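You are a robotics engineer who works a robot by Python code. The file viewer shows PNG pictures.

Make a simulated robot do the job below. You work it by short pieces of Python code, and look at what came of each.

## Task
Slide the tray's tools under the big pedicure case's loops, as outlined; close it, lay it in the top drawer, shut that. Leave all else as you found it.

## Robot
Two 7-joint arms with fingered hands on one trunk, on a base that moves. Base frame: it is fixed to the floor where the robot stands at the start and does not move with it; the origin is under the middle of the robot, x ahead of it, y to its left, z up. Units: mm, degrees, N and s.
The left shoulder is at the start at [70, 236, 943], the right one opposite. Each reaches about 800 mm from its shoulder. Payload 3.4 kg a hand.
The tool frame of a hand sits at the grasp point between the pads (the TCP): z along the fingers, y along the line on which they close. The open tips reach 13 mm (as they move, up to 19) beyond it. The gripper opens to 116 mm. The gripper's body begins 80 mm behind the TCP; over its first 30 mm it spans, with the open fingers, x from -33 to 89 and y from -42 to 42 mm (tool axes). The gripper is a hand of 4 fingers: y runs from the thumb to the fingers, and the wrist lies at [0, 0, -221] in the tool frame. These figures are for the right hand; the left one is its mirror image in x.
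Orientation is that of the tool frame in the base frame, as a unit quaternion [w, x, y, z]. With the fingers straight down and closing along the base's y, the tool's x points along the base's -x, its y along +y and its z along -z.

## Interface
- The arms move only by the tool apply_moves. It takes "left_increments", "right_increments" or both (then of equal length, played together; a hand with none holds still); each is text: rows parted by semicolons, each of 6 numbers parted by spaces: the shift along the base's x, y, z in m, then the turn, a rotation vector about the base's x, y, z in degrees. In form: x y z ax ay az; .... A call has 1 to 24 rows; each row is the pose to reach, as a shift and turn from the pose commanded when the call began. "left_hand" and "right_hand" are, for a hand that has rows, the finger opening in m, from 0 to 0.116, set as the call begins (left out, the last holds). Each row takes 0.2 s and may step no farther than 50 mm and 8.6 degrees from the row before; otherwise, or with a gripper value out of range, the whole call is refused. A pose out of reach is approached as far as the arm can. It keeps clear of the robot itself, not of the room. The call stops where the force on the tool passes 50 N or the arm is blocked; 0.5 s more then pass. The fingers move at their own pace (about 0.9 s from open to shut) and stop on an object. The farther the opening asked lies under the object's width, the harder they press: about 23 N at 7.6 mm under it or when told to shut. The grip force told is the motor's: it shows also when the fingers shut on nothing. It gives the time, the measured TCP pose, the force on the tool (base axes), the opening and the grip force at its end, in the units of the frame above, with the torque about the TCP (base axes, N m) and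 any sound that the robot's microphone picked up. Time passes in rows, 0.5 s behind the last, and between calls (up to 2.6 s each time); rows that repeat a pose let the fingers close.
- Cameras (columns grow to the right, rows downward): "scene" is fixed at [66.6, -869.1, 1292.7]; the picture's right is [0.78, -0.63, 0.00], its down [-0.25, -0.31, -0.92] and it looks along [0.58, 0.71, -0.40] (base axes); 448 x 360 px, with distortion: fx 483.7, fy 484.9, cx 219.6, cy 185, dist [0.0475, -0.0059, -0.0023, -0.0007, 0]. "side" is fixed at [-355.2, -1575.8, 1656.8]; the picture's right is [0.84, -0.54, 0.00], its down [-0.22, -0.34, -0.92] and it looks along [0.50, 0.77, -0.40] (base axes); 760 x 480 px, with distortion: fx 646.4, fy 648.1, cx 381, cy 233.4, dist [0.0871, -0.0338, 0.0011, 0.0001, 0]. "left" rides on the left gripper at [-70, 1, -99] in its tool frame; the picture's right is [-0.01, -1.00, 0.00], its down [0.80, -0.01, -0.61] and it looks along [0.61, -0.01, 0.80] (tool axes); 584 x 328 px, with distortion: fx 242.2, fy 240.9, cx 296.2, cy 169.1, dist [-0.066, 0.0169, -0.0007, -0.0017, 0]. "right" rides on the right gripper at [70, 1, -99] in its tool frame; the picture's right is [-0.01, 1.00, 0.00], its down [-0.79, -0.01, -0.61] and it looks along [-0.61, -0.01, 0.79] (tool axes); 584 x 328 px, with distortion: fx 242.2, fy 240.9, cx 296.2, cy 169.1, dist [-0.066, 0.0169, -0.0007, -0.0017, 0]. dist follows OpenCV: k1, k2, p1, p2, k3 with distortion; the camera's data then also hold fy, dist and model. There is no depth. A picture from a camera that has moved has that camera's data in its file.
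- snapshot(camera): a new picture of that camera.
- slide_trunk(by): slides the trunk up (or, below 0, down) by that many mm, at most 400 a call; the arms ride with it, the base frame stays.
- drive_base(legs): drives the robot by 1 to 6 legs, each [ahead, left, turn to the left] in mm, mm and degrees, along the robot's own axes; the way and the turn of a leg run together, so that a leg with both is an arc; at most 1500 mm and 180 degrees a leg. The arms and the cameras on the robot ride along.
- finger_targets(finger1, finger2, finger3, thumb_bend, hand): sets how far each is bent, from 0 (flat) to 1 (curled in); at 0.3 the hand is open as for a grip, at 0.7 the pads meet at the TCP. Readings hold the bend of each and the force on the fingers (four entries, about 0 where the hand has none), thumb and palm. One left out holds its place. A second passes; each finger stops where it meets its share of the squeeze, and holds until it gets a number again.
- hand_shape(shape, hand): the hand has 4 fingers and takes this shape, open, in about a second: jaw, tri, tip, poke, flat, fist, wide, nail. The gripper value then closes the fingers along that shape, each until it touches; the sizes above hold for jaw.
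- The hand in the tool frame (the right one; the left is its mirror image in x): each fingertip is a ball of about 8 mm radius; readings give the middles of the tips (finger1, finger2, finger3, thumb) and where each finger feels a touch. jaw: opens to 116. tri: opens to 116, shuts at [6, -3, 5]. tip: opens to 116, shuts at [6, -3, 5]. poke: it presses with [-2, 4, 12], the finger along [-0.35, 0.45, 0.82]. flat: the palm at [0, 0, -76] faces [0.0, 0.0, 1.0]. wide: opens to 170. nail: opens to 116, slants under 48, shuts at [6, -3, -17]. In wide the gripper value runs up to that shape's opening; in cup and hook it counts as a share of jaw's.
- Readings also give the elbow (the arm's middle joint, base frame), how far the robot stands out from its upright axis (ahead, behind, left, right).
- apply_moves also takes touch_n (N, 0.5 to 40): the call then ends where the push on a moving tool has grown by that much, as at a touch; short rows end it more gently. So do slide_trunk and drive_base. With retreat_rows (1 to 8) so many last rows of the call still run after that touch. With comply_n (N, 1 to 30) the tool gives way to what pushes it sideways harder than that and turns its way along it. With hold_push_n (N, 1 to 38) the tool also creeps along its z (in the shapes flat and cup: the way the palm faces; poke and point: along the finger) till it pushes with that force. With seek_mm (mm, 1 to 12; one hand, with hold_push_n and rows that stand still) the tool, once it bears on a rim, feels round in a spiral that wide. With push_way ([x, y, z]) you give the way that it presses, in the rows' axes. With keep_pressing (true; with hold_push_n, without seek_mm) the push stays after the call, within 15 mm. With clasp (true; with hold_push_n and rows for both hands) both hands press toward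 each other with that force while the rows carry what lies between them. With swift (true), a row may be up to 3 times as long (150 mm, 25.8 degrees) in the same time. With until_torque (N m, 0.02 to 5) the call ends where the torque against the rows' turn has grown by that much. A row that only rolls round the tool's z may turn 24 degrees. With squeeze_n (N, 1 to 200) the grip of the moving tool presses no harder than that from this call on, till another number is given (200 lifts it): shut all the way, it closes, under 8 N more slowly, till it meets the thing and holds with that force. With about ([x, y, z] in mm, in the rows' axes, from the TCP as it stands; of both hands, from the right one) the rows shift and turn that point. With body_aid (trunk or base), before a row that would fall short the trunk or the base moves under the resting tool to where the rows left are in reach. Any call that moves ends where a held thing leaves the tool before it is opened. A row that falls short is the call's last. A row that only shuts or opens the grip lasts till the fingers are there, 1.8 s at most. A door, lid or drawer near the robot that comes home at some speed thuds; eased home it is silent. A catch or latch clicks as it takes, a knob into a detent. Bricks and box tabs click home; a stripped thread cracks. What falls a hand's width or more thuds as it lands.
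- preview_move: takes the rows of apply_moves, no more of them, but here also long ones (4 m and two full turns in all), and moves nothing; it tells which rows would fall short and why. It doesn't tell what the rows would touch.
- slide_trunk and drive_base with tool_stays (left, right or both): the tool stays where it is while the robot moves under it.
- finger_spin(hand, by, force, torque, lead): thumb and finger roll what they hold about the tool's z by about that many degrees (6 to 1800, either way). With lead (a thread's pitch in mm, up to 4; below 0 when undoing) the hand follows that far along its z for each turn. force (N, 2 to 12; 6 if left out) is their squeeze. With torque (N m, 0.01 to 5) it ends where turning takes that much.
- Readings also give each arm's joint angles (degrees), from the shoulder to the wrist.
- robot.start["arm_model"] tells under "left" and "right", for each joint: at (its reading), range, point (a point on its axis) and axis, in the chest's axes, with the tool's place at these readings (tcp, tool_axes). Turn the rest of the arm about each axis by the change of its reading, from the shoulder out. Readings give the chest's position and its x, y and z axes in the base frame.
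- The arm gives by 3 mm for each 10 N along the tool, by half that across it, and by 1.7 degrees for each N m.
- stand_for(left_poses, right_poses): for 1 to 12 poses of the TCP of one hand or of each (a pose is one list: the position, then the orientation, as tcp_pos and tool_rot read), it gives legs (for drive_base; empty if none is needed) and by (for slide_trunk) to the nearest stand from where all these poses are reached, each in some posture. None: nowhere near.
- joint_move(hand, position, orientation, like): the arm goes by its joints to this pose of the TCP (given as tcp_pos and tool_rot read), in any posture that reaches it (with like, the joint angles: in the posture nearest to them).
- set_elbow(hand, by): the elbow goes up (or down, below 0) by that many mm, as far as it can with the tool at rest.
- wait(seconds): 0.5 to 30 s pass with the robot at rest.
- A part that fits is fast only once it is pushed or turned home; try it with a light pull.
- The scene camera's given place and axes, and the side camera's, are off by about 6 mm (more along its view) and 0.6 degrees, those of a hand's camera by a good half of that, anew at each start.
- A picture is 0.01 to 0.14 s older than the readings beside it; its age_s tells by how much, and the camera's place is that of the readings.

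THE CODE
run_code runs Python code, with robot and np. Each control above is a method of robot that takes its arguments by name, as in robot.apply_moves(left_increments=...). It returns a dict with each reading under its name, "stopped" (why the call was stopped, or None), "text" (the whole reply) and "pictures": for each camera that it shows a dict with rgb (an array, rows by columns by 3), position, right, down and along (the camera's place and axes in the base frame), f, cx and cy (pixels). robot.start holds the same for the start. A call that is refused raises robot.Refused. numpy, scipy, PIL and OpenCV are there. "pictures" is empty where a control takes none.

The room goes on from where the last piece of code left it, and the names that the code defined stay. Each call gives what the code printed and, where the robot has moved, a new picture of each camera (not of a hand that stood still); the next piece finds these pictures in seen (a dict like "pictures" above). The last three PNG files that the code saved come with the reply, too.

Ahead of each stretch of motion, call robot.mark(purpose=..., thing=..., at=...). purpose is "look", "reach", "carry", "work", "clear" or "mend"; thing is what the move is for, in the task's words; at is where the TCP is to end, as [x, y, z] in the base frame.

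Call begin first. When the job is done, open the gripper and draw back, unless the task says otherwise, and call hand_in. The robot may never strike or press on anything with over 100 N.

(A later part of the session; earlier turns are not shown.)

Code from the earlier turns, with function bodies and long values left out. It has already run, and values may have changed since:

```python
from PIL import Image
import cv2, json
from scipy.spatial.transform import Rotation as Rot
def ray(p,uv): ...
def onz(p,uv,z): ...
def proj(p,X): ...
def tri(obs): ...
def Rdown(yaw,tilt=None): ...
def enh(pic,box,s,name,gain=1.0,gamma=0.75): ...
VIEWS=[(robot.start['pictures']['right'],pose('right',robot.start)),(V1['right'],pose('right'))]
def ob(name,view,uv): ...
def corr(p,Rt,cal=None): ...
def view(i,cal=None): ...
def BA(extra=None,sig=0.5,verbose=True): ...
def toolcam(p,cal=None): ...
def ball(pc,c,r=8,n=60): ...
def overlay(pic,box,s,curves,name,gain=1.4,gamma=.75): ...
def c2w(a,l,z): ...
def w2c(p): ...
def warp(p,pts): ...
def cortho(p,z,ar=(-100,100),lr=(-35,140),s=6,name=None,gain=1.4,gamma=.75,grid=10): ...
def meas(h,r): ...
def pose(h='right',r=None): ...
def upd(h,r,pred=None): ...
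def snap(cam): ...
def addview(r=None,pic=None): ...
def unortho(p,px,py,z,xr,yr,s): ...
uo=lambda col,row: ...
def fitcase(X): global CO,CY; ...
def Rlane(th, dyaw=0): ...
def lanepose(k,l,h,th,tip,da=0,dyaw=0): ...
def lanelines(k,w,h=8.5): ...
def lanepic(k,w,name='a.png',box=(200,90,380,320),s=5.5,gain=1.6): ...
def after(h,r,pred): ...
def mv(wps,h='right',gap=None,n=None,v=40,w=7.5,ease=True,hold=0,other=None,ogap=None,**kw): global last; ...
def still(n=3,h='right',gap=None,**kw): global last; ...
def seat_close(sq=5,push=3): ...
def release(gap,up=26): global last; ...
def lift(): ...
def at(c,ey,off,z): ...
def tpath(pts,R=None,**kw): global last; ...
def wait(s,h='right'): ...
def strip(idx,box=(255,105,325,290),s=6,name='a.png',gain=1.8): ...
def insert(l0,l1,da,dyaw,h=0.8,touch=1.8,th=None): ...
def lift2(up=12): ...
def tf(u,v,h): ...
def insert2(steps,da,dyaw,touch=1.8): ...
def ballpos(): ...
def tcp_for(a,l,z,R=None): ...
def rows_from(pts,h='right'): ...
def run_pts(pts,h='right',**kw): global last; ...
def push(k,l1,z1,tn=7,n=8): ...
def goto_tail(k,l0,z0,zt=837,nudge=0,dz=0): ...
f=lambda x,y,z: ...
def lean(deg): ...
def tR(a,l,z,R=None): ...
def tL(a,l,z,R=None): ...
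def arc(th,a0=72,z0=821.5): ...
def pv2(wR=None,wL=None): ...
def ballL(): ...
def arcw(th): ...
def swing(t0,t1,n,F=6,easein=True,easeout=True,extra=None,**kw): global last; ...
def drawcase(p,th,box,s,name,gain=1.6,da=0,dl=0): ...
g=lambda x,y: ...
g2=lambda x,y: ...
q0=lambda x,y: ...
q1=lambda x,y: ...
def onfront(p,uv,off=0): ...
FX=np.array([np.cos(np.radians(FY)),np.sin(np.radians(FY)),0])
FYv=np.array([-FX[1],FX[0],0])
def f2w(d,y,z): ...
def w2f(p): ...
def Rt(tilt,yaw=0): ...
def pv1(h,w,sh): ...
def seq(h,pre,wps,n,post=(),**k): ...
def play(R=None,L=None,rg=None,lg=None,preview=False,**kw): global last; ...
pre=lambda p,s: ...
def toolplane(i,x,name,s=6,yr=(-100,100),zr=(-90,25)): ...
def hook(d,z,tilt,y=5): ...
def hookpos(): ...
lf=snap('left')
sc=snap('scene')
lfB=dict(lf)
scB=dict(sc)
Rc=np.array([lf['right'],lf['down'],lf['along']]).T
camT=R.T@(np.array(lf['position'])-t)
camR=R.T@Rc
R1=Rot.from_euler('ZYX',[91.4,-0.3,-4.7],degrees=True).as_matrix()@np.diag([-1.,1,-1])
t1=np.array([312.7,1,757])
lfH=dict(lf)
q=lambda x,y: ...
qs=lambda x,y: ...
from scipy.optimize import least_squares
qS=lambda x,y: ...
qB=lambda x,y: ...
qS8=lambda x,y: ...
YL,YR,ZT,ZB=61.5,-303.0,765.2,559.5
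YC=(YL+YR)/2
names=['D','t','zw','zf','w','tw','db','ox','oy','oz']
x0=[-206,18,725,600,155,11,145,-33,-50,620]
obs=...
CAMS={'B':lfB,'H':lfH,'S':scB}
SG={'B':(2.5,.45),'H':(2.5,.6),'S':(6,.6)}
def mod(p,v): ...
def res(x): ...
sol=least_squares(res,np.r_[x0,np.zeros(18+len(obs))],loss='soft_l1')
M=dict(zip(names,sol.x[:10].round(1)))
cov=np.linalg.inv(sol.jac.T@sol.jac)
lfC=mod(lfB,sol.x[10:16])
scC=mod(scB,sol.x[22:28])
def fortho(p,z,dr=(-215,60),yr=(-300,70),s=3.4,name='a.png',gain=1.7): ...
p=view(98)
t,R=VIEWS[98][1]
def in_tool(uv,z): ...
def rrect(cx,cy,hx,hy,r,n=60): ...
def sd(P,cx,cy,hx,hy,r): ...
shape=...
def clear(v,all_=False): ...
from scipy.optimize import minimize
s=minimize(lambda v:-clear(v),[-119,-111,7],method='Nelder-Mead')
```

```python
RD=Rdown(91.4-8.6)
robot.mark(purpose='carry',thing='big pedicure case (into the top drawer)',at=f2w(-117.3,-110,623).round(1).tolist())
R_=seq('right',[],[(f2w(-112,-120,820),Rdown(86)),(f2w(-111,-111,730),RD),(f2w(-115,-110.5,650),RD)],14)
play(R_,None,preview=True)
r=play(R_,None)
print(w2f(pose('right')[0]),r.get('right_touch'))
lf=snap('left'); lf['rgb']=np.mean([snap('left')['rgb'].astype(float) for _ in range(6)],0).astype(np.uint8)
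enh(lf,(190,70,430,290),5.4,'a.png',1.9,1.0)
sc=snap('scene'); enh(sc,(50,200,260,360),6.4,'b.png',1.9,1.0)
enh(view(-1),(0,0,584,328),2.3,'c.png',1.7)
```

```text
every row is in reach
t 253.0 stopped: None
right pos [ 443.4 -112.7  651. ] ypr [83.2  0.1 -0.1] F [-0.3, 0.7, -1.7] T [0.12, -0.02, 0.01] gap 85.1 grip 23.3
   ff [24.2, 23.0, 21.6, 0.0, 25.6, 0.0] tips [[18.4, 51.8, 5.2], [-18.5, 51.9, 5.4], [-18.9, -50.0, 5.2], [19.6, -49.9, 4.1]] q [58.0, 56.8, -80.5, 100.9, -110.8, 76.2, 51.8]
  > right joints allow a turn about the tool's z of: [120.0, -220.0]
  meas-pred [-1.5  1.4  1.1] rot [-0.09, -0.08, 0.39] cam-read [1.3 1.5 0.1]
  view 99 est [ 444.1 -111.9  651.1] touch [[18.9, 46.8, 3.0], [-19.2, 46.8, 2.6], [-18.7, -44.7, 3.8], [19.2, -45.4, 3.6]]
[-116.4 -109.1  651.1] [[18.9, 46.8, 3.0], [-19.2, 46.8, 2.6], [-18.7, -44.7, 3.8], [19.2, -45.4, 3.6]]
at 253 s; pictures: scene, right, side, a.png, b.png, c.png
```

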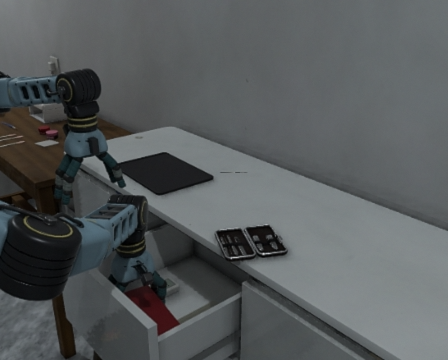

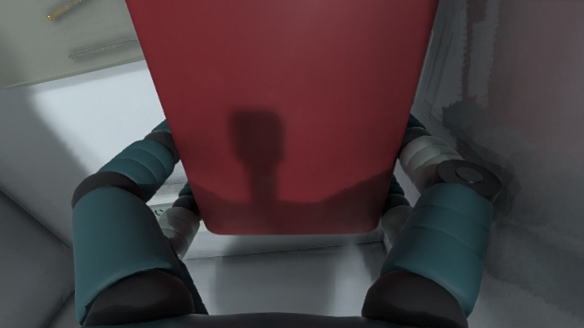

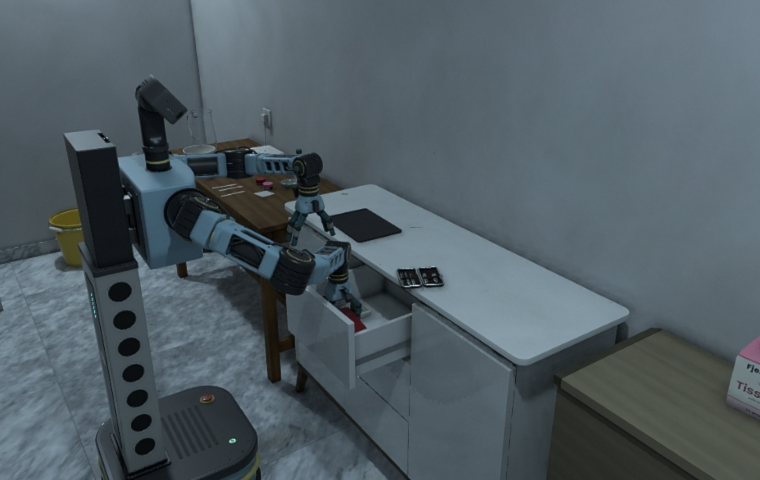

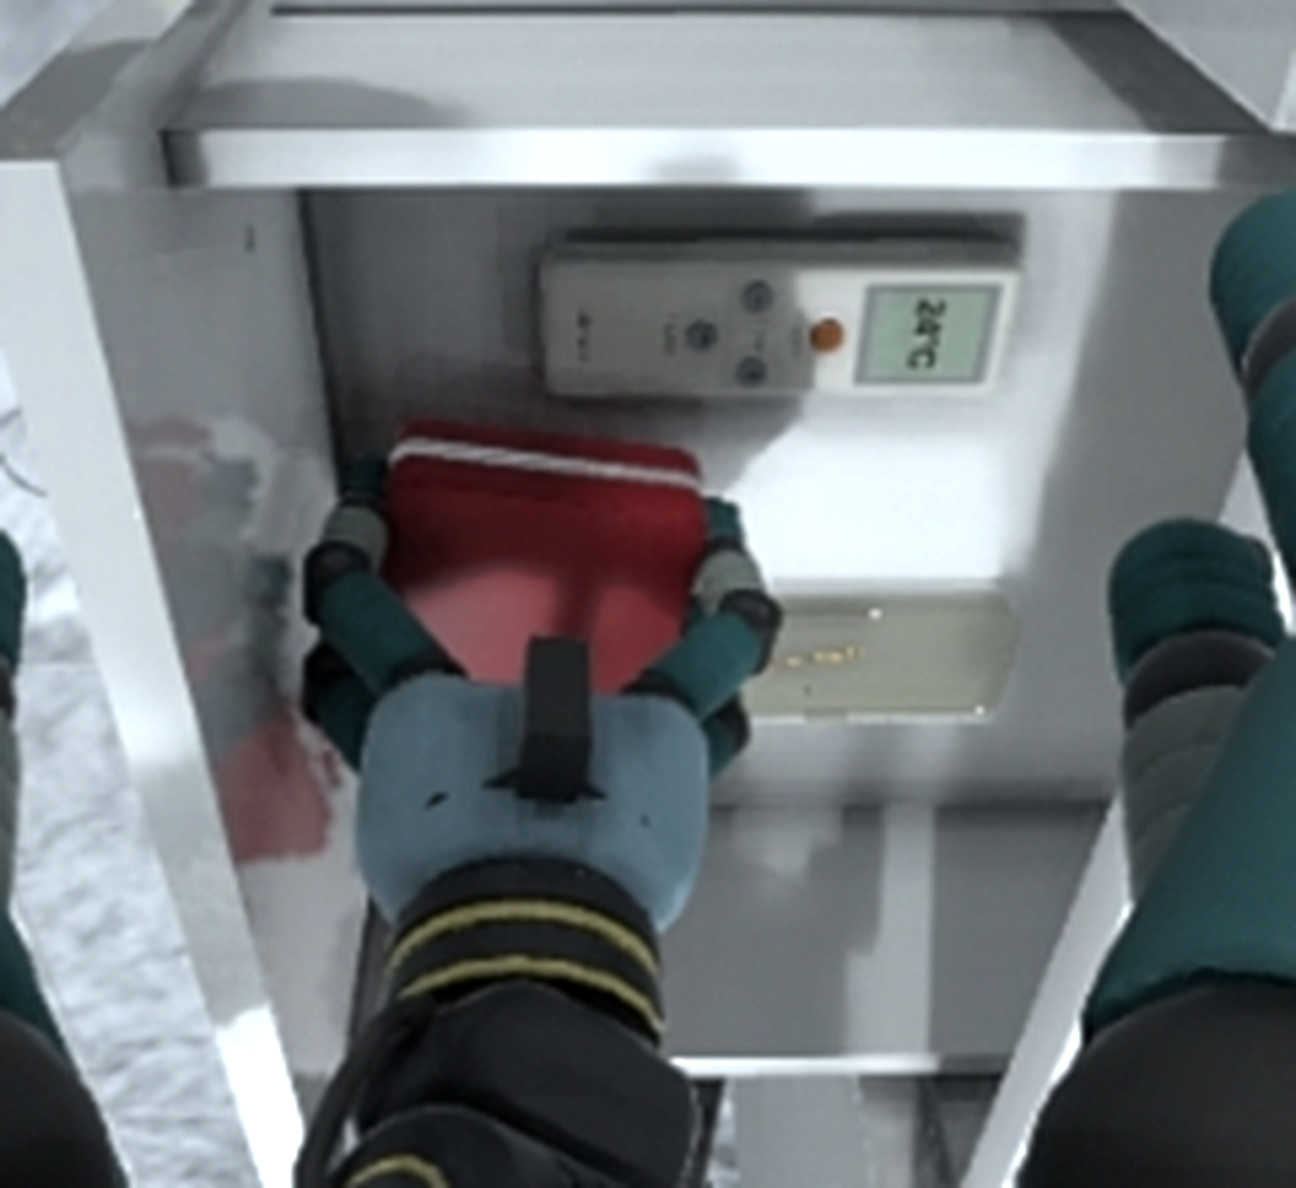

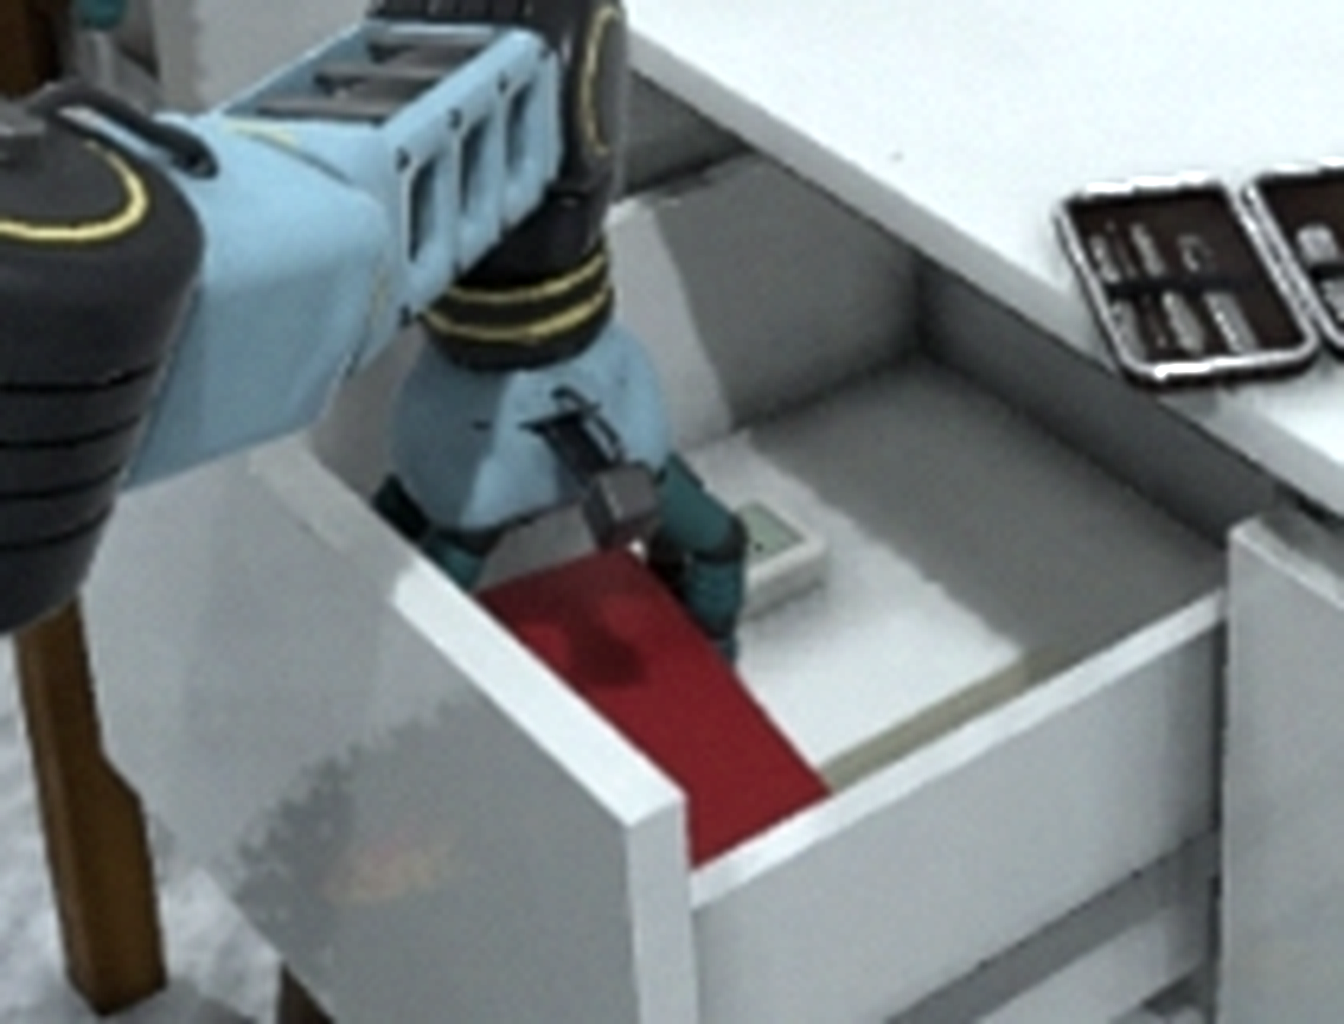

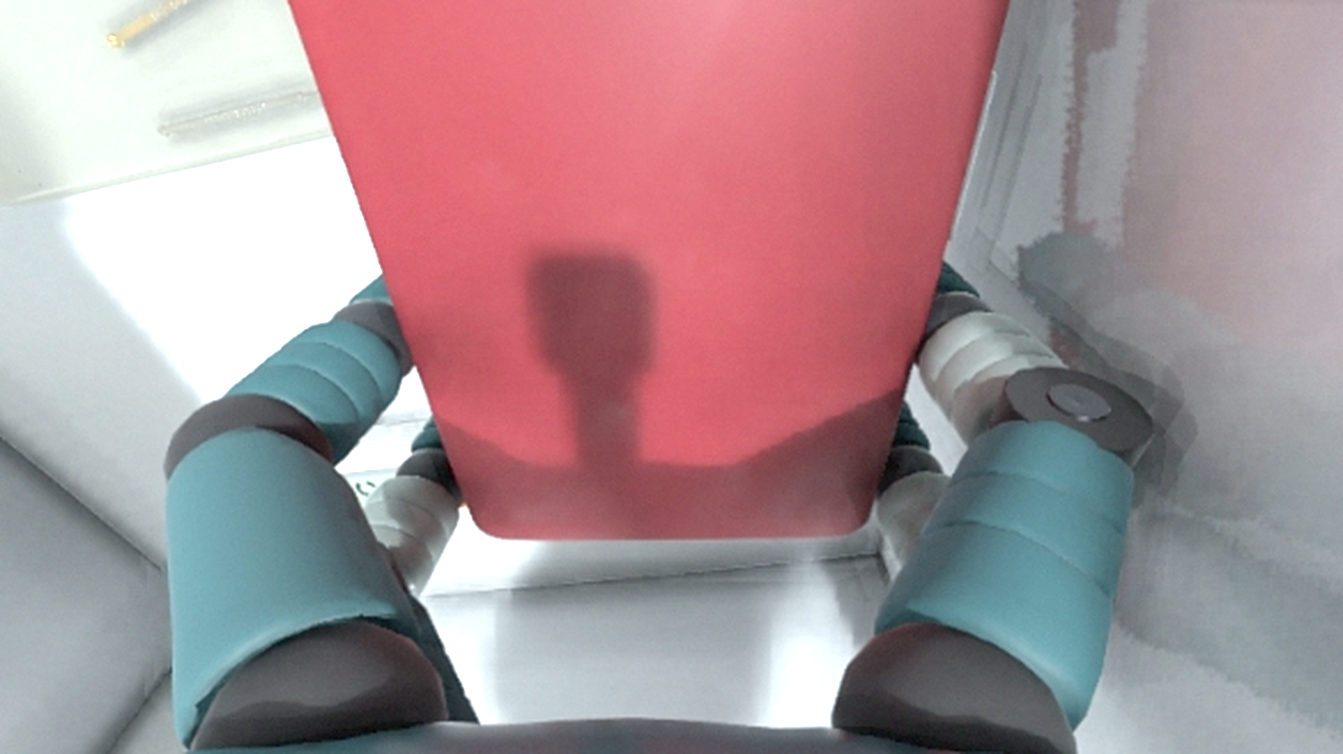

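```python
lc=dict(lfC); lc['rgb']=lf['rgb']
t,R=pose('right')
def caseline(zt): return t+np.c_[46-rrect(0,0,45.4,81.2,7)[:,1]-0.9,1.3+rrect(0,0,45.4,81.2,7)[:,0],np.full(len(rrect(0,0,45.4,81.2,7)),zt)]@R.T
def draw(p,box,s,name,gain,lines):
    im=Image.fromarray(p['rgb']).crop(box); im=np.array(im.resize((int(im.width*s),int(im.height*s)),Image.LANCZOS))/255.
    im=(np.clip(im**.9*gain,0,1)*255).astype(np.uint8).copy()
    for P_,col in lines:
        ok=((P_-p['position'])@np.array(p['along'])>20)&(np.linalg.norm(P_-p['position'],axis=1)<2.0*((P_-p['position'])@np.array(p['along'])))
        for u in (proj(p,P_[ok])+0.5-np.array(box[:2]))*s: cv2.circle(im,tuple(int(round(x)) for x in u),1,col,-1)
    Image.fromarray(im).save(name)
F=lambda P_,z: np.array([f2w(a,b,z) for a,b in P_])
floor=F(rrect((148-185.3)/2,-120.7,166.6,157.3,0.1),603.7)
L=[(caseline(19.3)[::3],(255,255,0)),(caseline(-14.8)[::3],(0,255,255)),(floor[::3],(0,255,0)),(F(rrect(-46.5,-48,68.5,23.5,4),620)[::3],(0,0,255)),(F(rrect(-13,-189,64.5,27,6),604)[::3],(255,0,255))]
draw(lc,(230,90,390,230),8,'a.png',1.9,L); draw(view(-1),(0,0,584,328),2.3,'b.png',1.3,L)
for uv in ((880,552),): print('floor front left from right cam',w2f(onz(view(-1),q(*uv),603.7)))
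```

```text
floor front left from right cam [-184.4   27.8  603.7]
at 253 s; pictures: a.png, b.png
```

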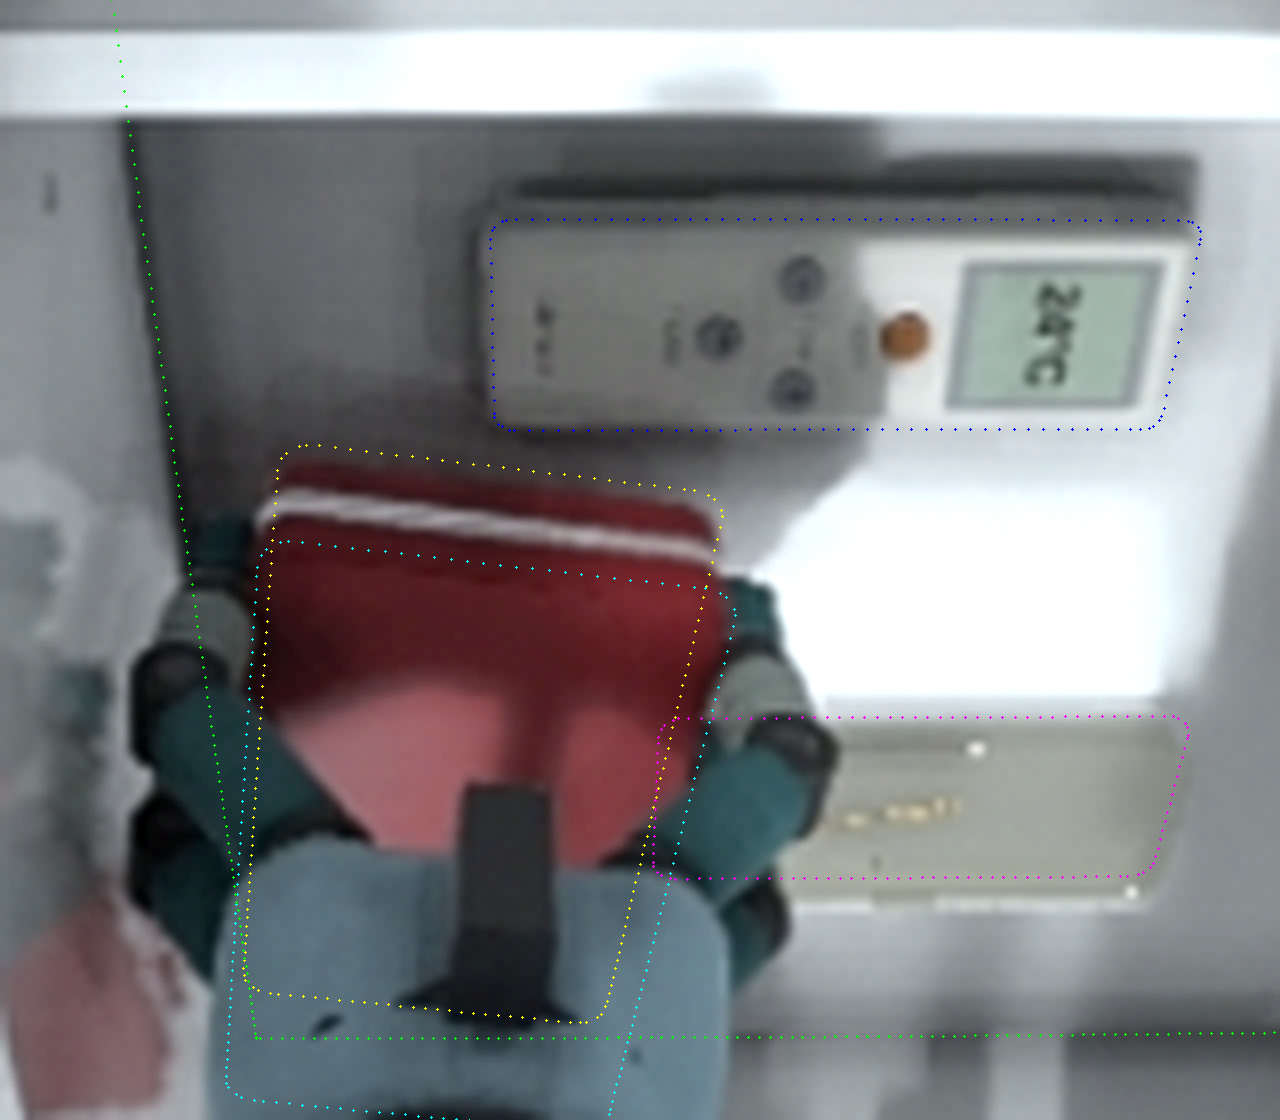

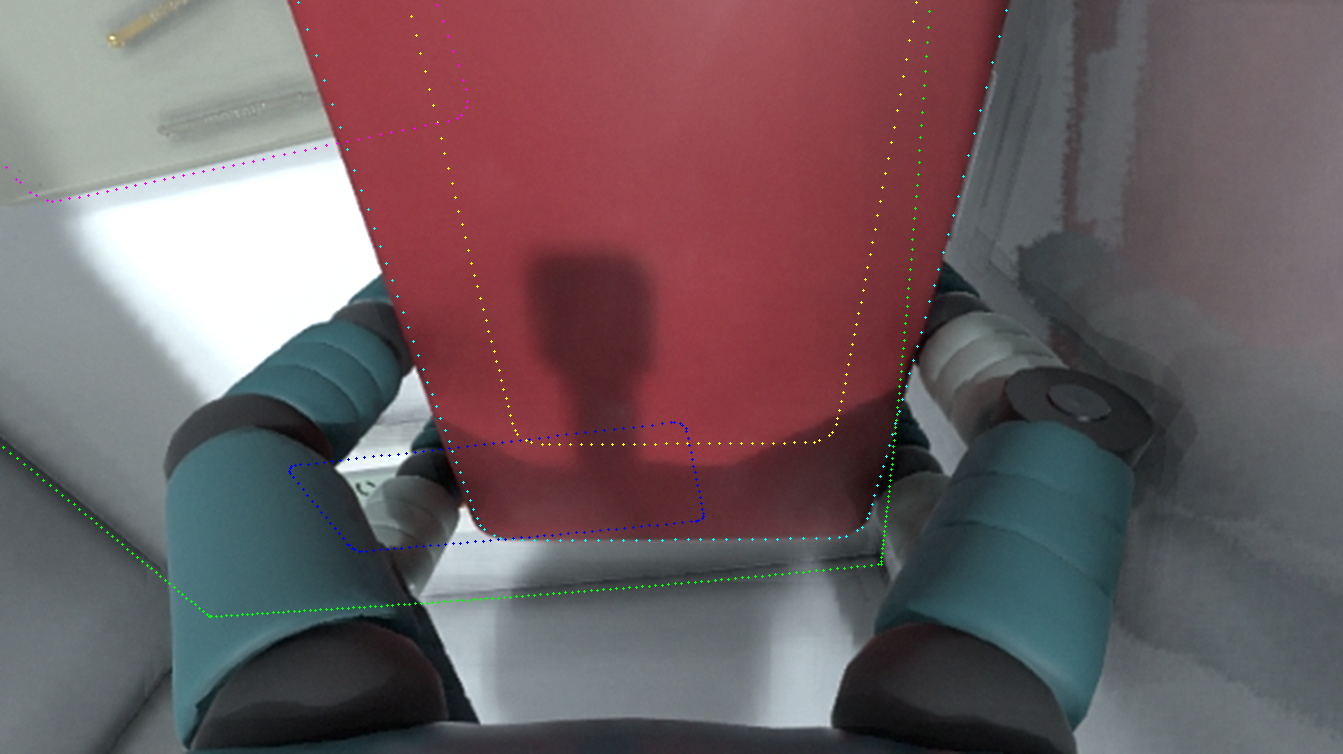

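```python
pr,Rr=pose('right'); sh=-0.7*FX+0.8*FYv
R_=seq('right',[(pr+sh*min(1,k/8)+[0,0,-k],None) for k in (4,9,14,18,21.5,24.5,27,29,31,33,35)],[],0)
r=play(R_,None,touch_n=4)
print(w2f(pose('right')[0]),r.get('right_touch'))
lf=snap('left'); lc['rgb']=np.mean([snap('left')['rgb'].astype(float) for _ in range(4)],0).astype(np.uint8)
t,R=pose('right'); L[0]=(caseline(19.3)[::3],(255,255,0)); L[1]=(caseline(-14.8)[::3],(0,255,255))
draw(lc,(230,90,390,230),8,'a.png',1.9,L); draw(view(-1),(0,0,584,328),2.3,'b.png',1.3,L)
```

```text
t 256.0 stopped: stopped in row 11 (right hand): the force on the tool changed by as much as was asked; the commanded pose now lies on the row's line, as far along as the tool got
right pos [ 442.5 -112.9  618.7] ypr [83.2  0.2 -0.1] F [0.2, -0.1, 0.3] T [0.05, 0.08, 0.0] gap 85.0 grip 22.4
   ff [24.0, 22.8, 21.4, 0.0, 25.6, 0.0] tips [[18.4, 51.8, 5.2], [-18.5, 51.9, 5.4], [-18.9, -50.0, 5.2], [19.6, -49.9, 4.1]] q [55.2, 54.5, -81.8, 96.8, -113.1, 72.5, 51.1]
  > right joints allow a turn about the tool's z of: [120.0, -220.0]
  > stopped in row 11 (right hand): the force on the tool changed by as much as was asked; the commanded pose now lies on the row's line, as far along as the tool got
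  meas-pred [-0.4 -1.3  3.1] rot [-0.16, 0.01, -0.0] cam-read [0.8 1.  0.8]
  view 100 est [ 442.9 -112.4  619.1] touch [[18.6, 46.5, 2.7], [-18.9, 46.7, 2.8], [-19.6, -44.9, 3.5], [18.8, -44.8, 3.6]]
[-117.6 -109.6  619.1] [[18.6, 46.5, 2.7], [-18.9, 46.7, 2.8], [-19.6, -44.9, 3.5], [18.8, -44.8, 3.6]]
at 256 s; pictures: scene, right, side, a.png, b.png
```

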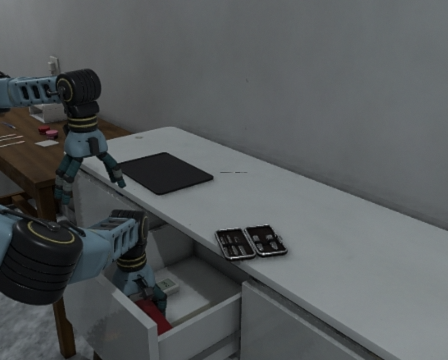

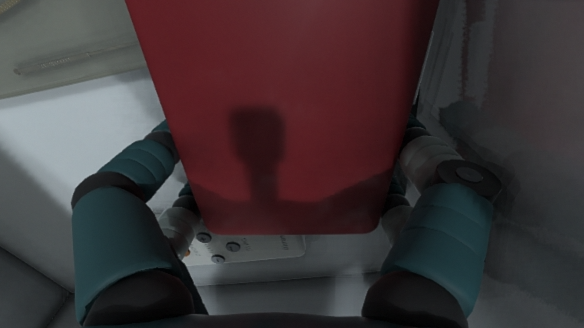

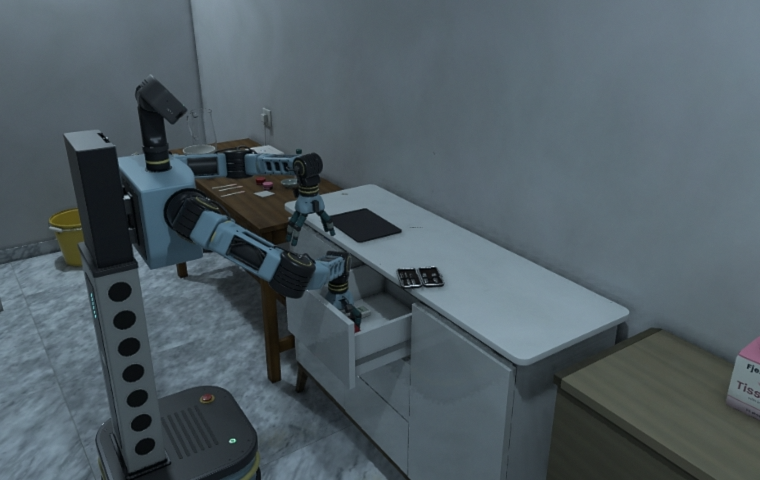

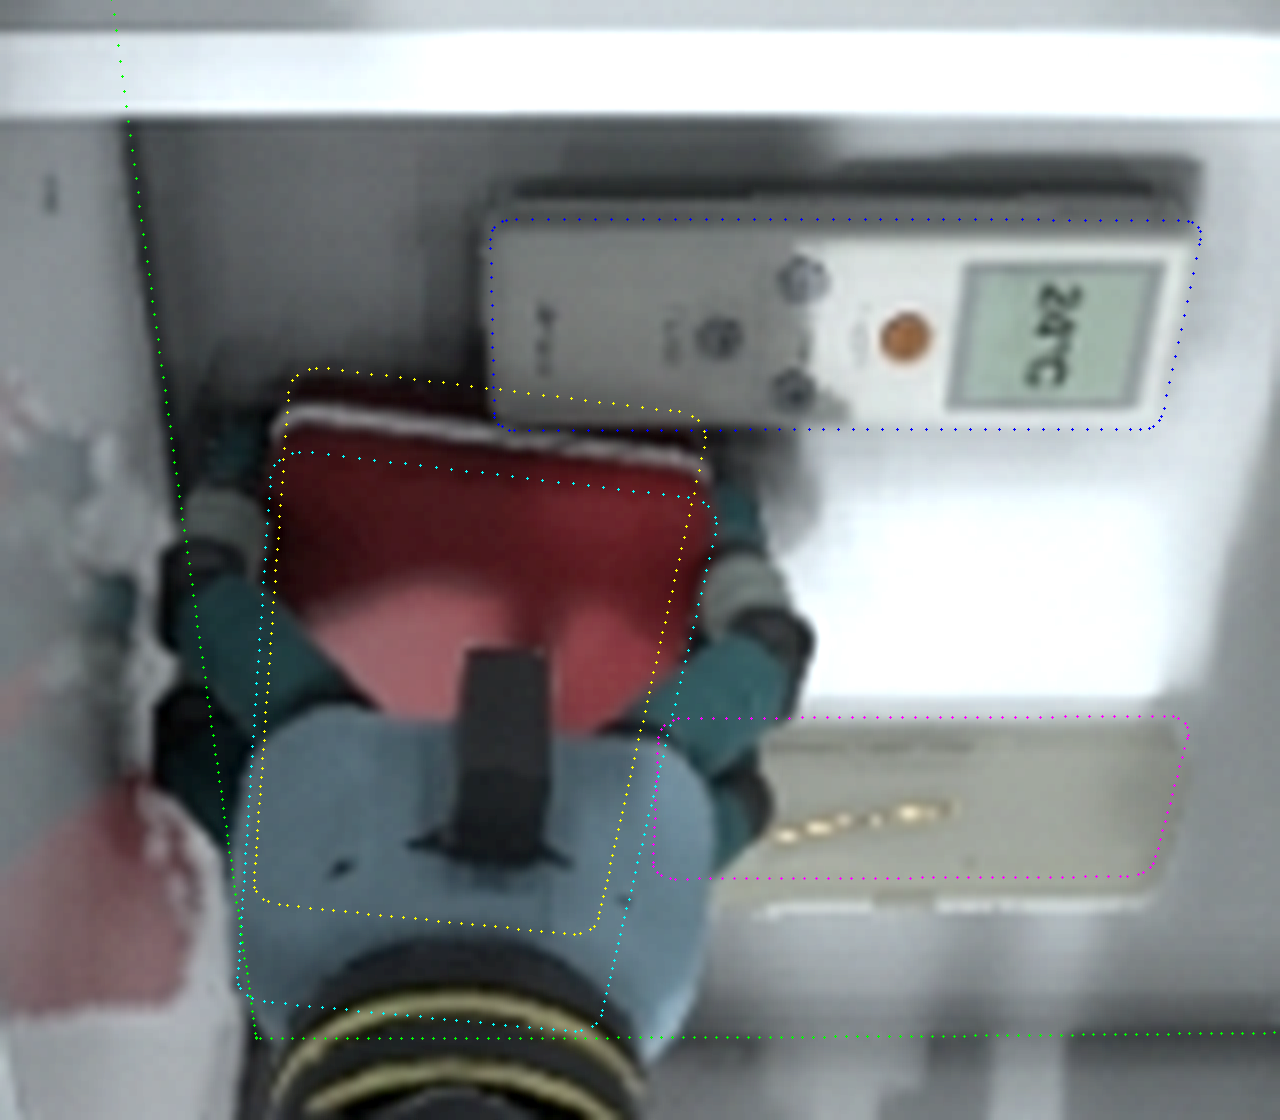

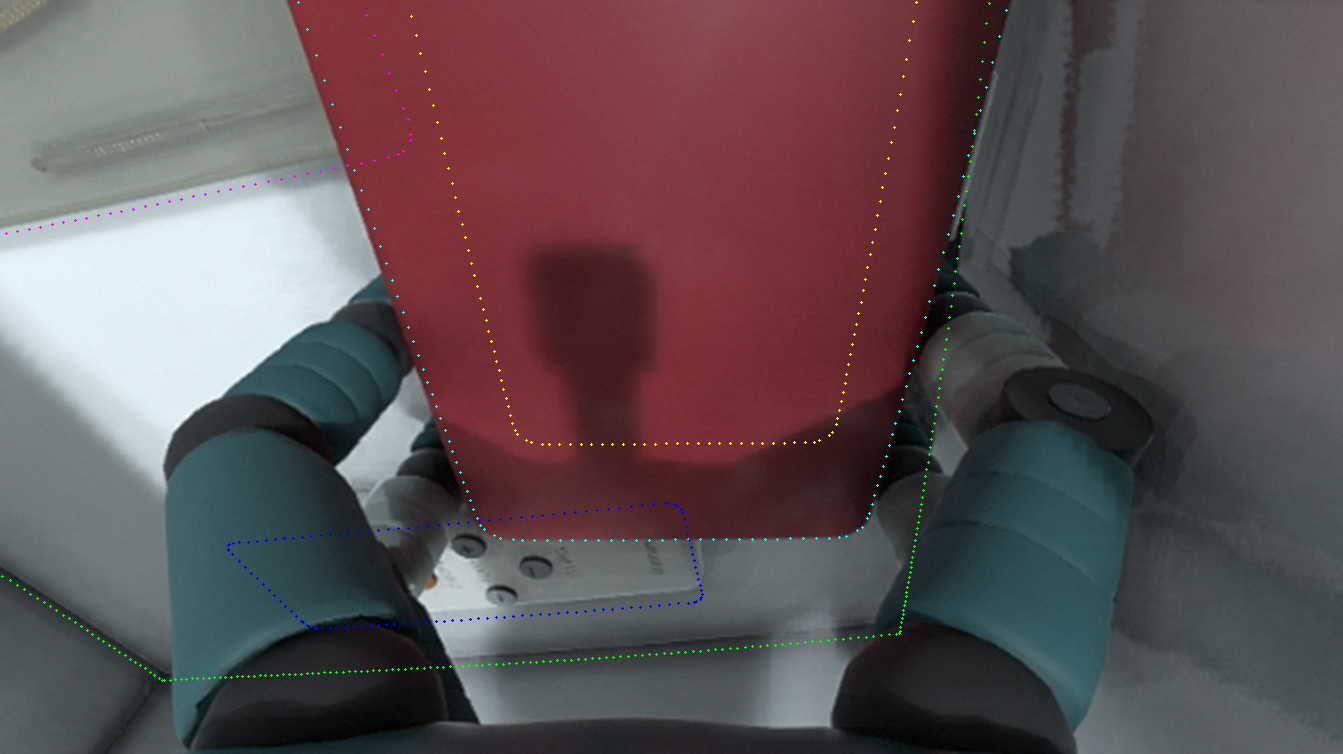

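```python
robot.mark(purpose='clear',thing='big pedicure case (let go of it)',at=f2w(-108,-170,880).round(1).tolist())
pr,Rr=pose('right')
pre_=[(pr,None),(pr+0.8*FX,None),(pr+1*FX+[0,0,5],None),(pr+1*FX+[0,0,17],None),(pr+1.5*FX+[0,0,36],None)]
R_=seq('right',pre_,[(f2w(-110,-118,720),None),(f2w(-108,-145,815),None),(f2w(-108,-190,885),Rdown(88))],8,ease=True)
play(R_,None,preview=True)
r=play(R_,None,rg=96.5)
lf=snap('left'); lc['rgb']=np.mean([snap('left')['rgb'].astype(float) for _ in range(4)],0).astype(np.uint8)
draw(lc,(230,90,390,240),8,'a.png',1.8,L[2:]); enh(view(-1),(0,0,584,328),2.3,'b.png',1.5)
pv1('left',[hook(-150,860,0,40),hook(-222,810,2,15),hook(-222,745,3,15),hook(-100,742,15,15),hook(-6,740,25,15)],(0,0,0))
```

```text
every row is in reach
t 259.9 stopped: None
right pos [ 453.4 -193.6  883.1] ypr [87.5  0.1  0.1] F [-1.0, -0.3, -0.8] T [0.02, 0.0, 0.01] gap 95.4 grip 0.0
   ff [0.0, 0.0, 0.0, 0.0, 0.0, 0.0] tips [[19.0, 56.5, 5.1], [-18.8, 57.0, 4.9], [-18.5, -55.7, 5.0], [18.6, -56.8, 4.7]] q [77.2, 68.2, -63.7, 103.2, -91.5, 105.1, 35.8]
  > right joints allow a turn about the tool's z of: [130.0, -200.0]
  meas-pred [-0.9 -0.7 -1.9] rot [-0.08, 0.08, -0.51] cam-read [0.4 0.6 0.1]
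  view 101 est [ 453.6 -193.3  883.1] touch None
   left every row is in reach
at 260 s; pictures: scene, right, side, a.png, b.png
```

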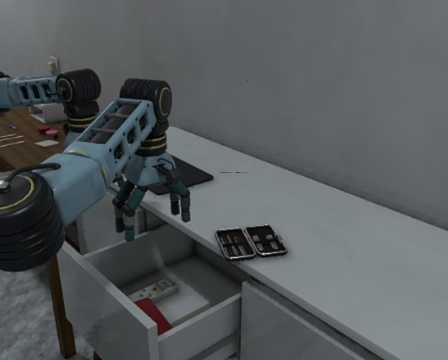

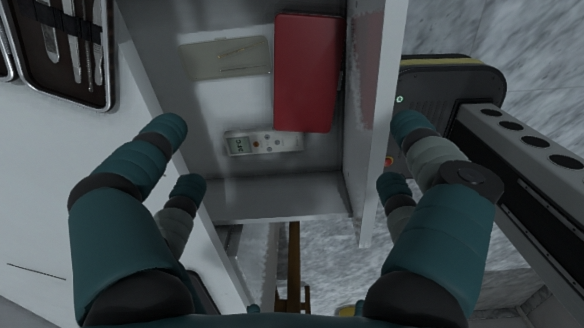

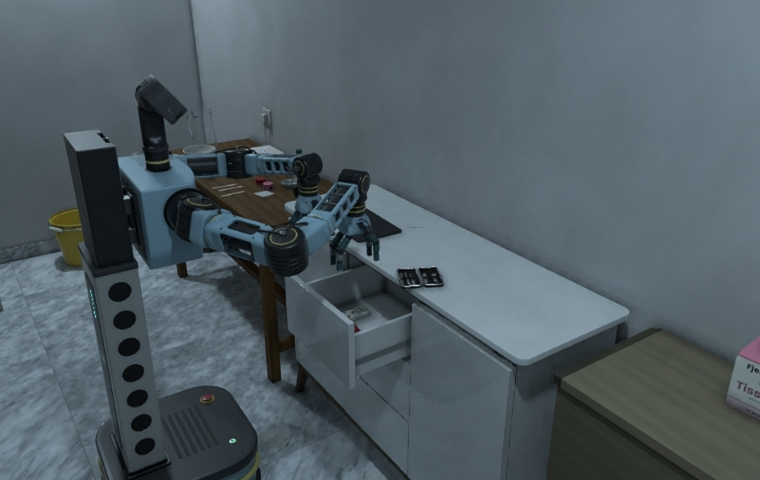

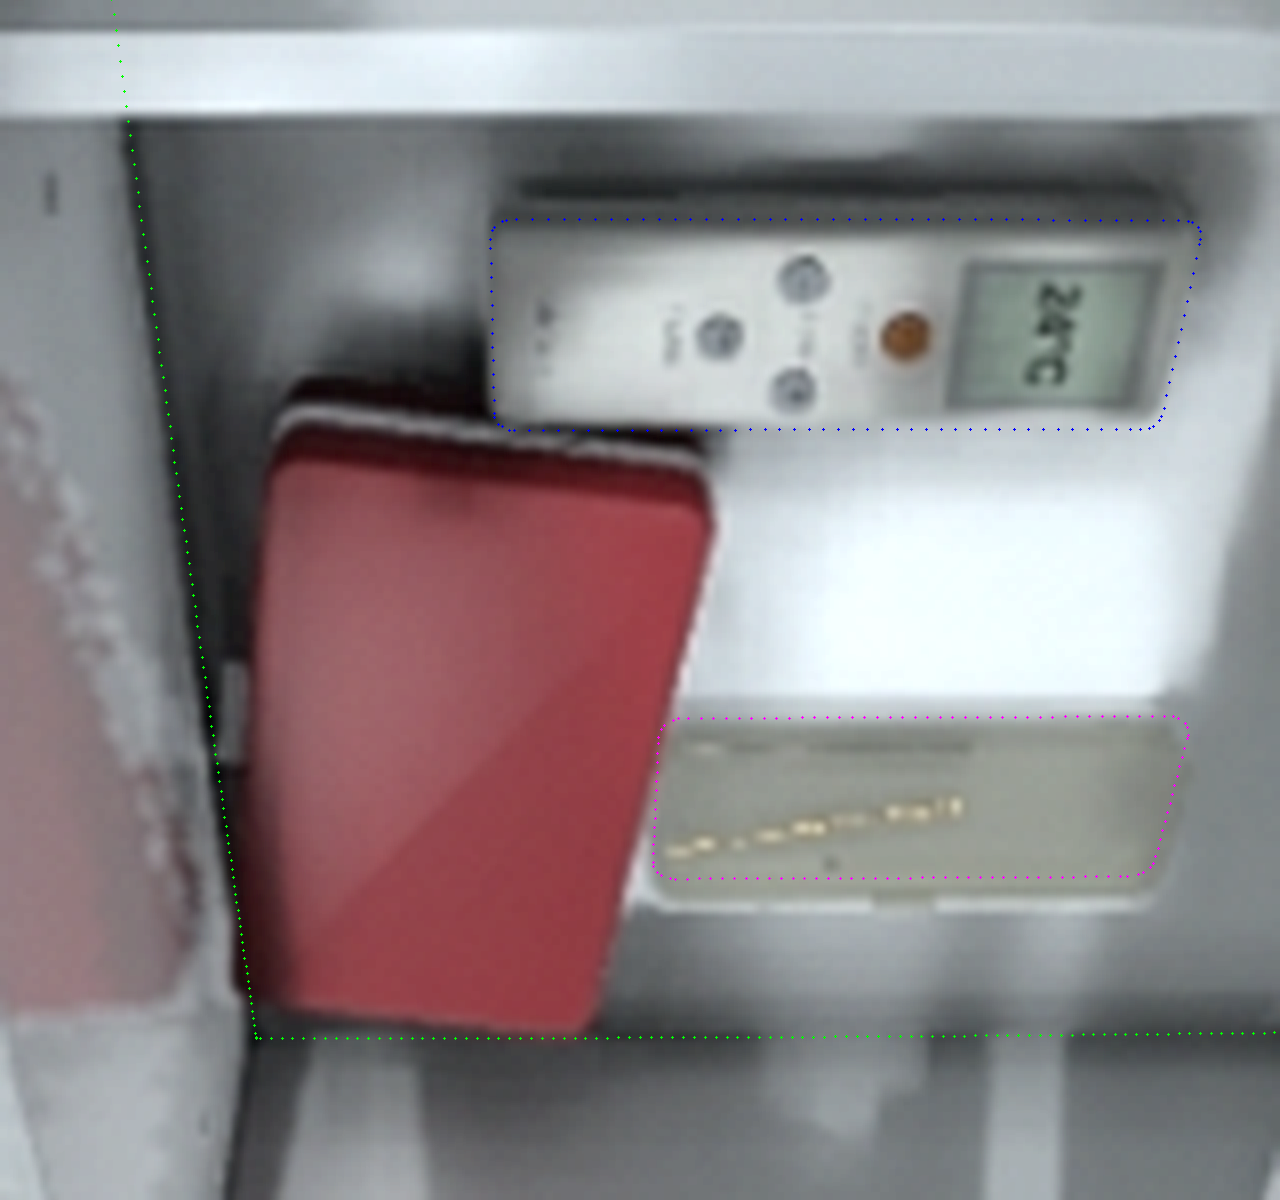

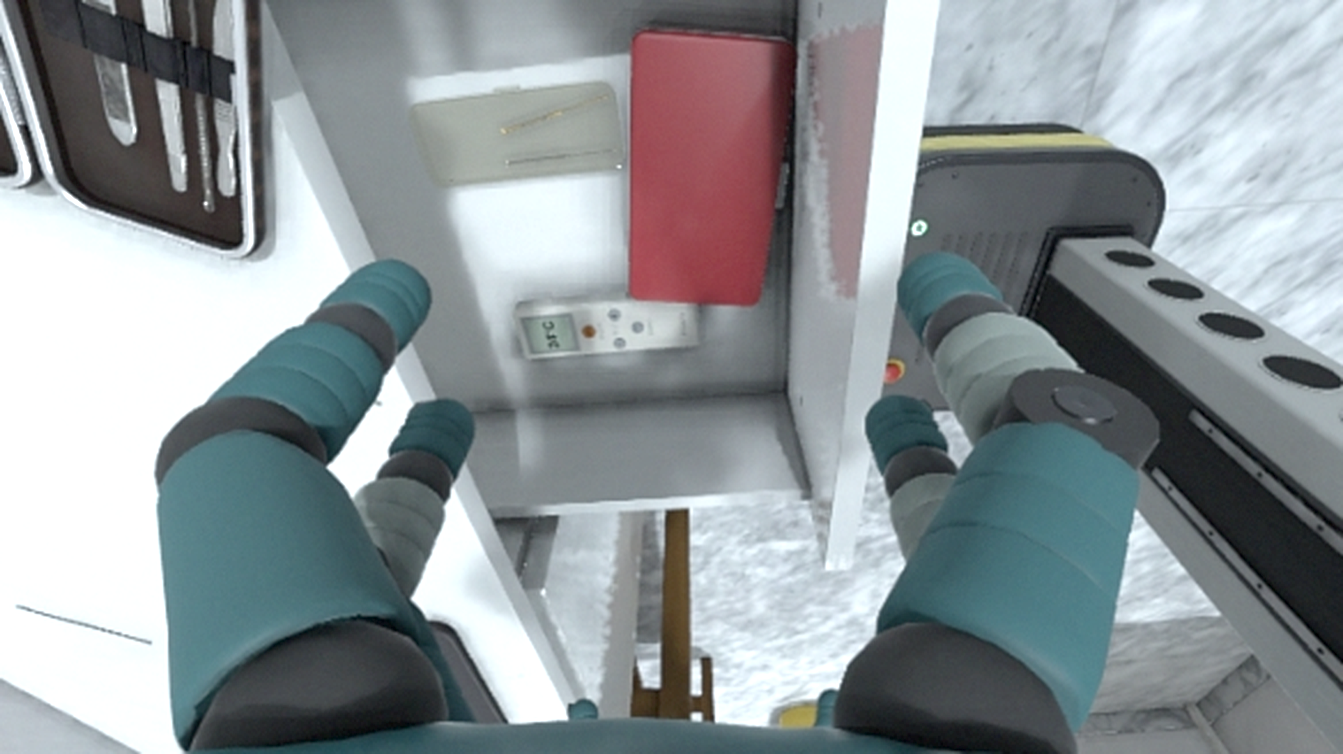

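```python
robot.mark(purpose='reach',thing='top drawer (its front, to shut it)',at=hook(-222,744,3,15)[0].round(1).tolist())
L_=seq('left',[],[hook(-165,840,1,35),hook(-226,800,2,18),hook(-228,762,3,15),hook(-222,745,3,15)],10)
play(None,L_,preview=True)
r=play(None,L_); print(hookpos(),r.get('left_touch'))
if abs(r['left_force'][2])<3 and r['stopped'] is None:
    robot.mark(purpose='work',thing='top drawer (shut it)',at=hook(-9,740,25,15)[0].round(1).tolist())
    steps=np.array([4,6,8,11,13,15,16,16,16,16,15,14,12,10,8,6,5,4.]); u=np.cumsum(steps)/steps.sum(); d0=hookpos()[0]
    L_=seq('left',[hook(d0+(-30-d0)*x,745-4*x,3+21*x,15) for x in u],[],0)
    r=play(None,L_); print(hookpos(),r.get('left_touch'))
sc=snap('scene'); enh(sc,(90,200,290,350),6,'b.png',1.7,1.0)
```

```text
every row is in reach
t 262.4 stopped: None
left pos [265.7   6.2 747.2] ypr [91.6 -0.3 -2.9] F [-0.5, 0.3, 0.6] T [-0.01, 0.02, 0.0] gap 115.0 grip 0.0
   ff [0.0, 0.1, 0.0, 0.1, 0.1, 0.0] tips [[-18.5, 65.6, 5.4], [18.7, 65.6, 5.4], [18.5, -65.9, 4.2], [-18.8, -66.3, 4.6]] q [77.3, -11.5, -95.6, 96.1, -105.5, 89.5, 110.3]
  > left joints allow a turn about the tool's z of: [280.0, -80.0]
  meas-pred [-3.6 -1.7  0.7] rot [0.28, 0.09, 0.23] 
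[-225.7   13.6  745.6] None
t 266.5 stopped: None
left pos [466.3  14.7 716.3] ypr [ 91.1   0.1 -24.2] F [-2.1, -0.6, -0.5] T [0.02, -0.11, 0.04] gap 115.2 grip 0.0
   ff [0.1, 0.1, 0.1, 0.0, 2.8, 0.0] tips [[-18.5, 65.6, 5.4], [18.7, 65.6, 5.4], [18.5, -65.9, 4.2], [-18.8, -66.3, 4.6]] q [80.6, -11.1, -103.7, 73.1, -120.6, 76.2, 93.6]
  > left joints allow a turn about the tool's z of: [270.0, -100.0]
  meas-pred [ 1.2  2.  -2.4] rot [-0.06, -0.16, -0.34] 
[-28.8  16.6 738.8] [None, None, None, [-22.3, -73.9, 9.5]]
at 267 s; pictures: scene, left, side, b.png
```

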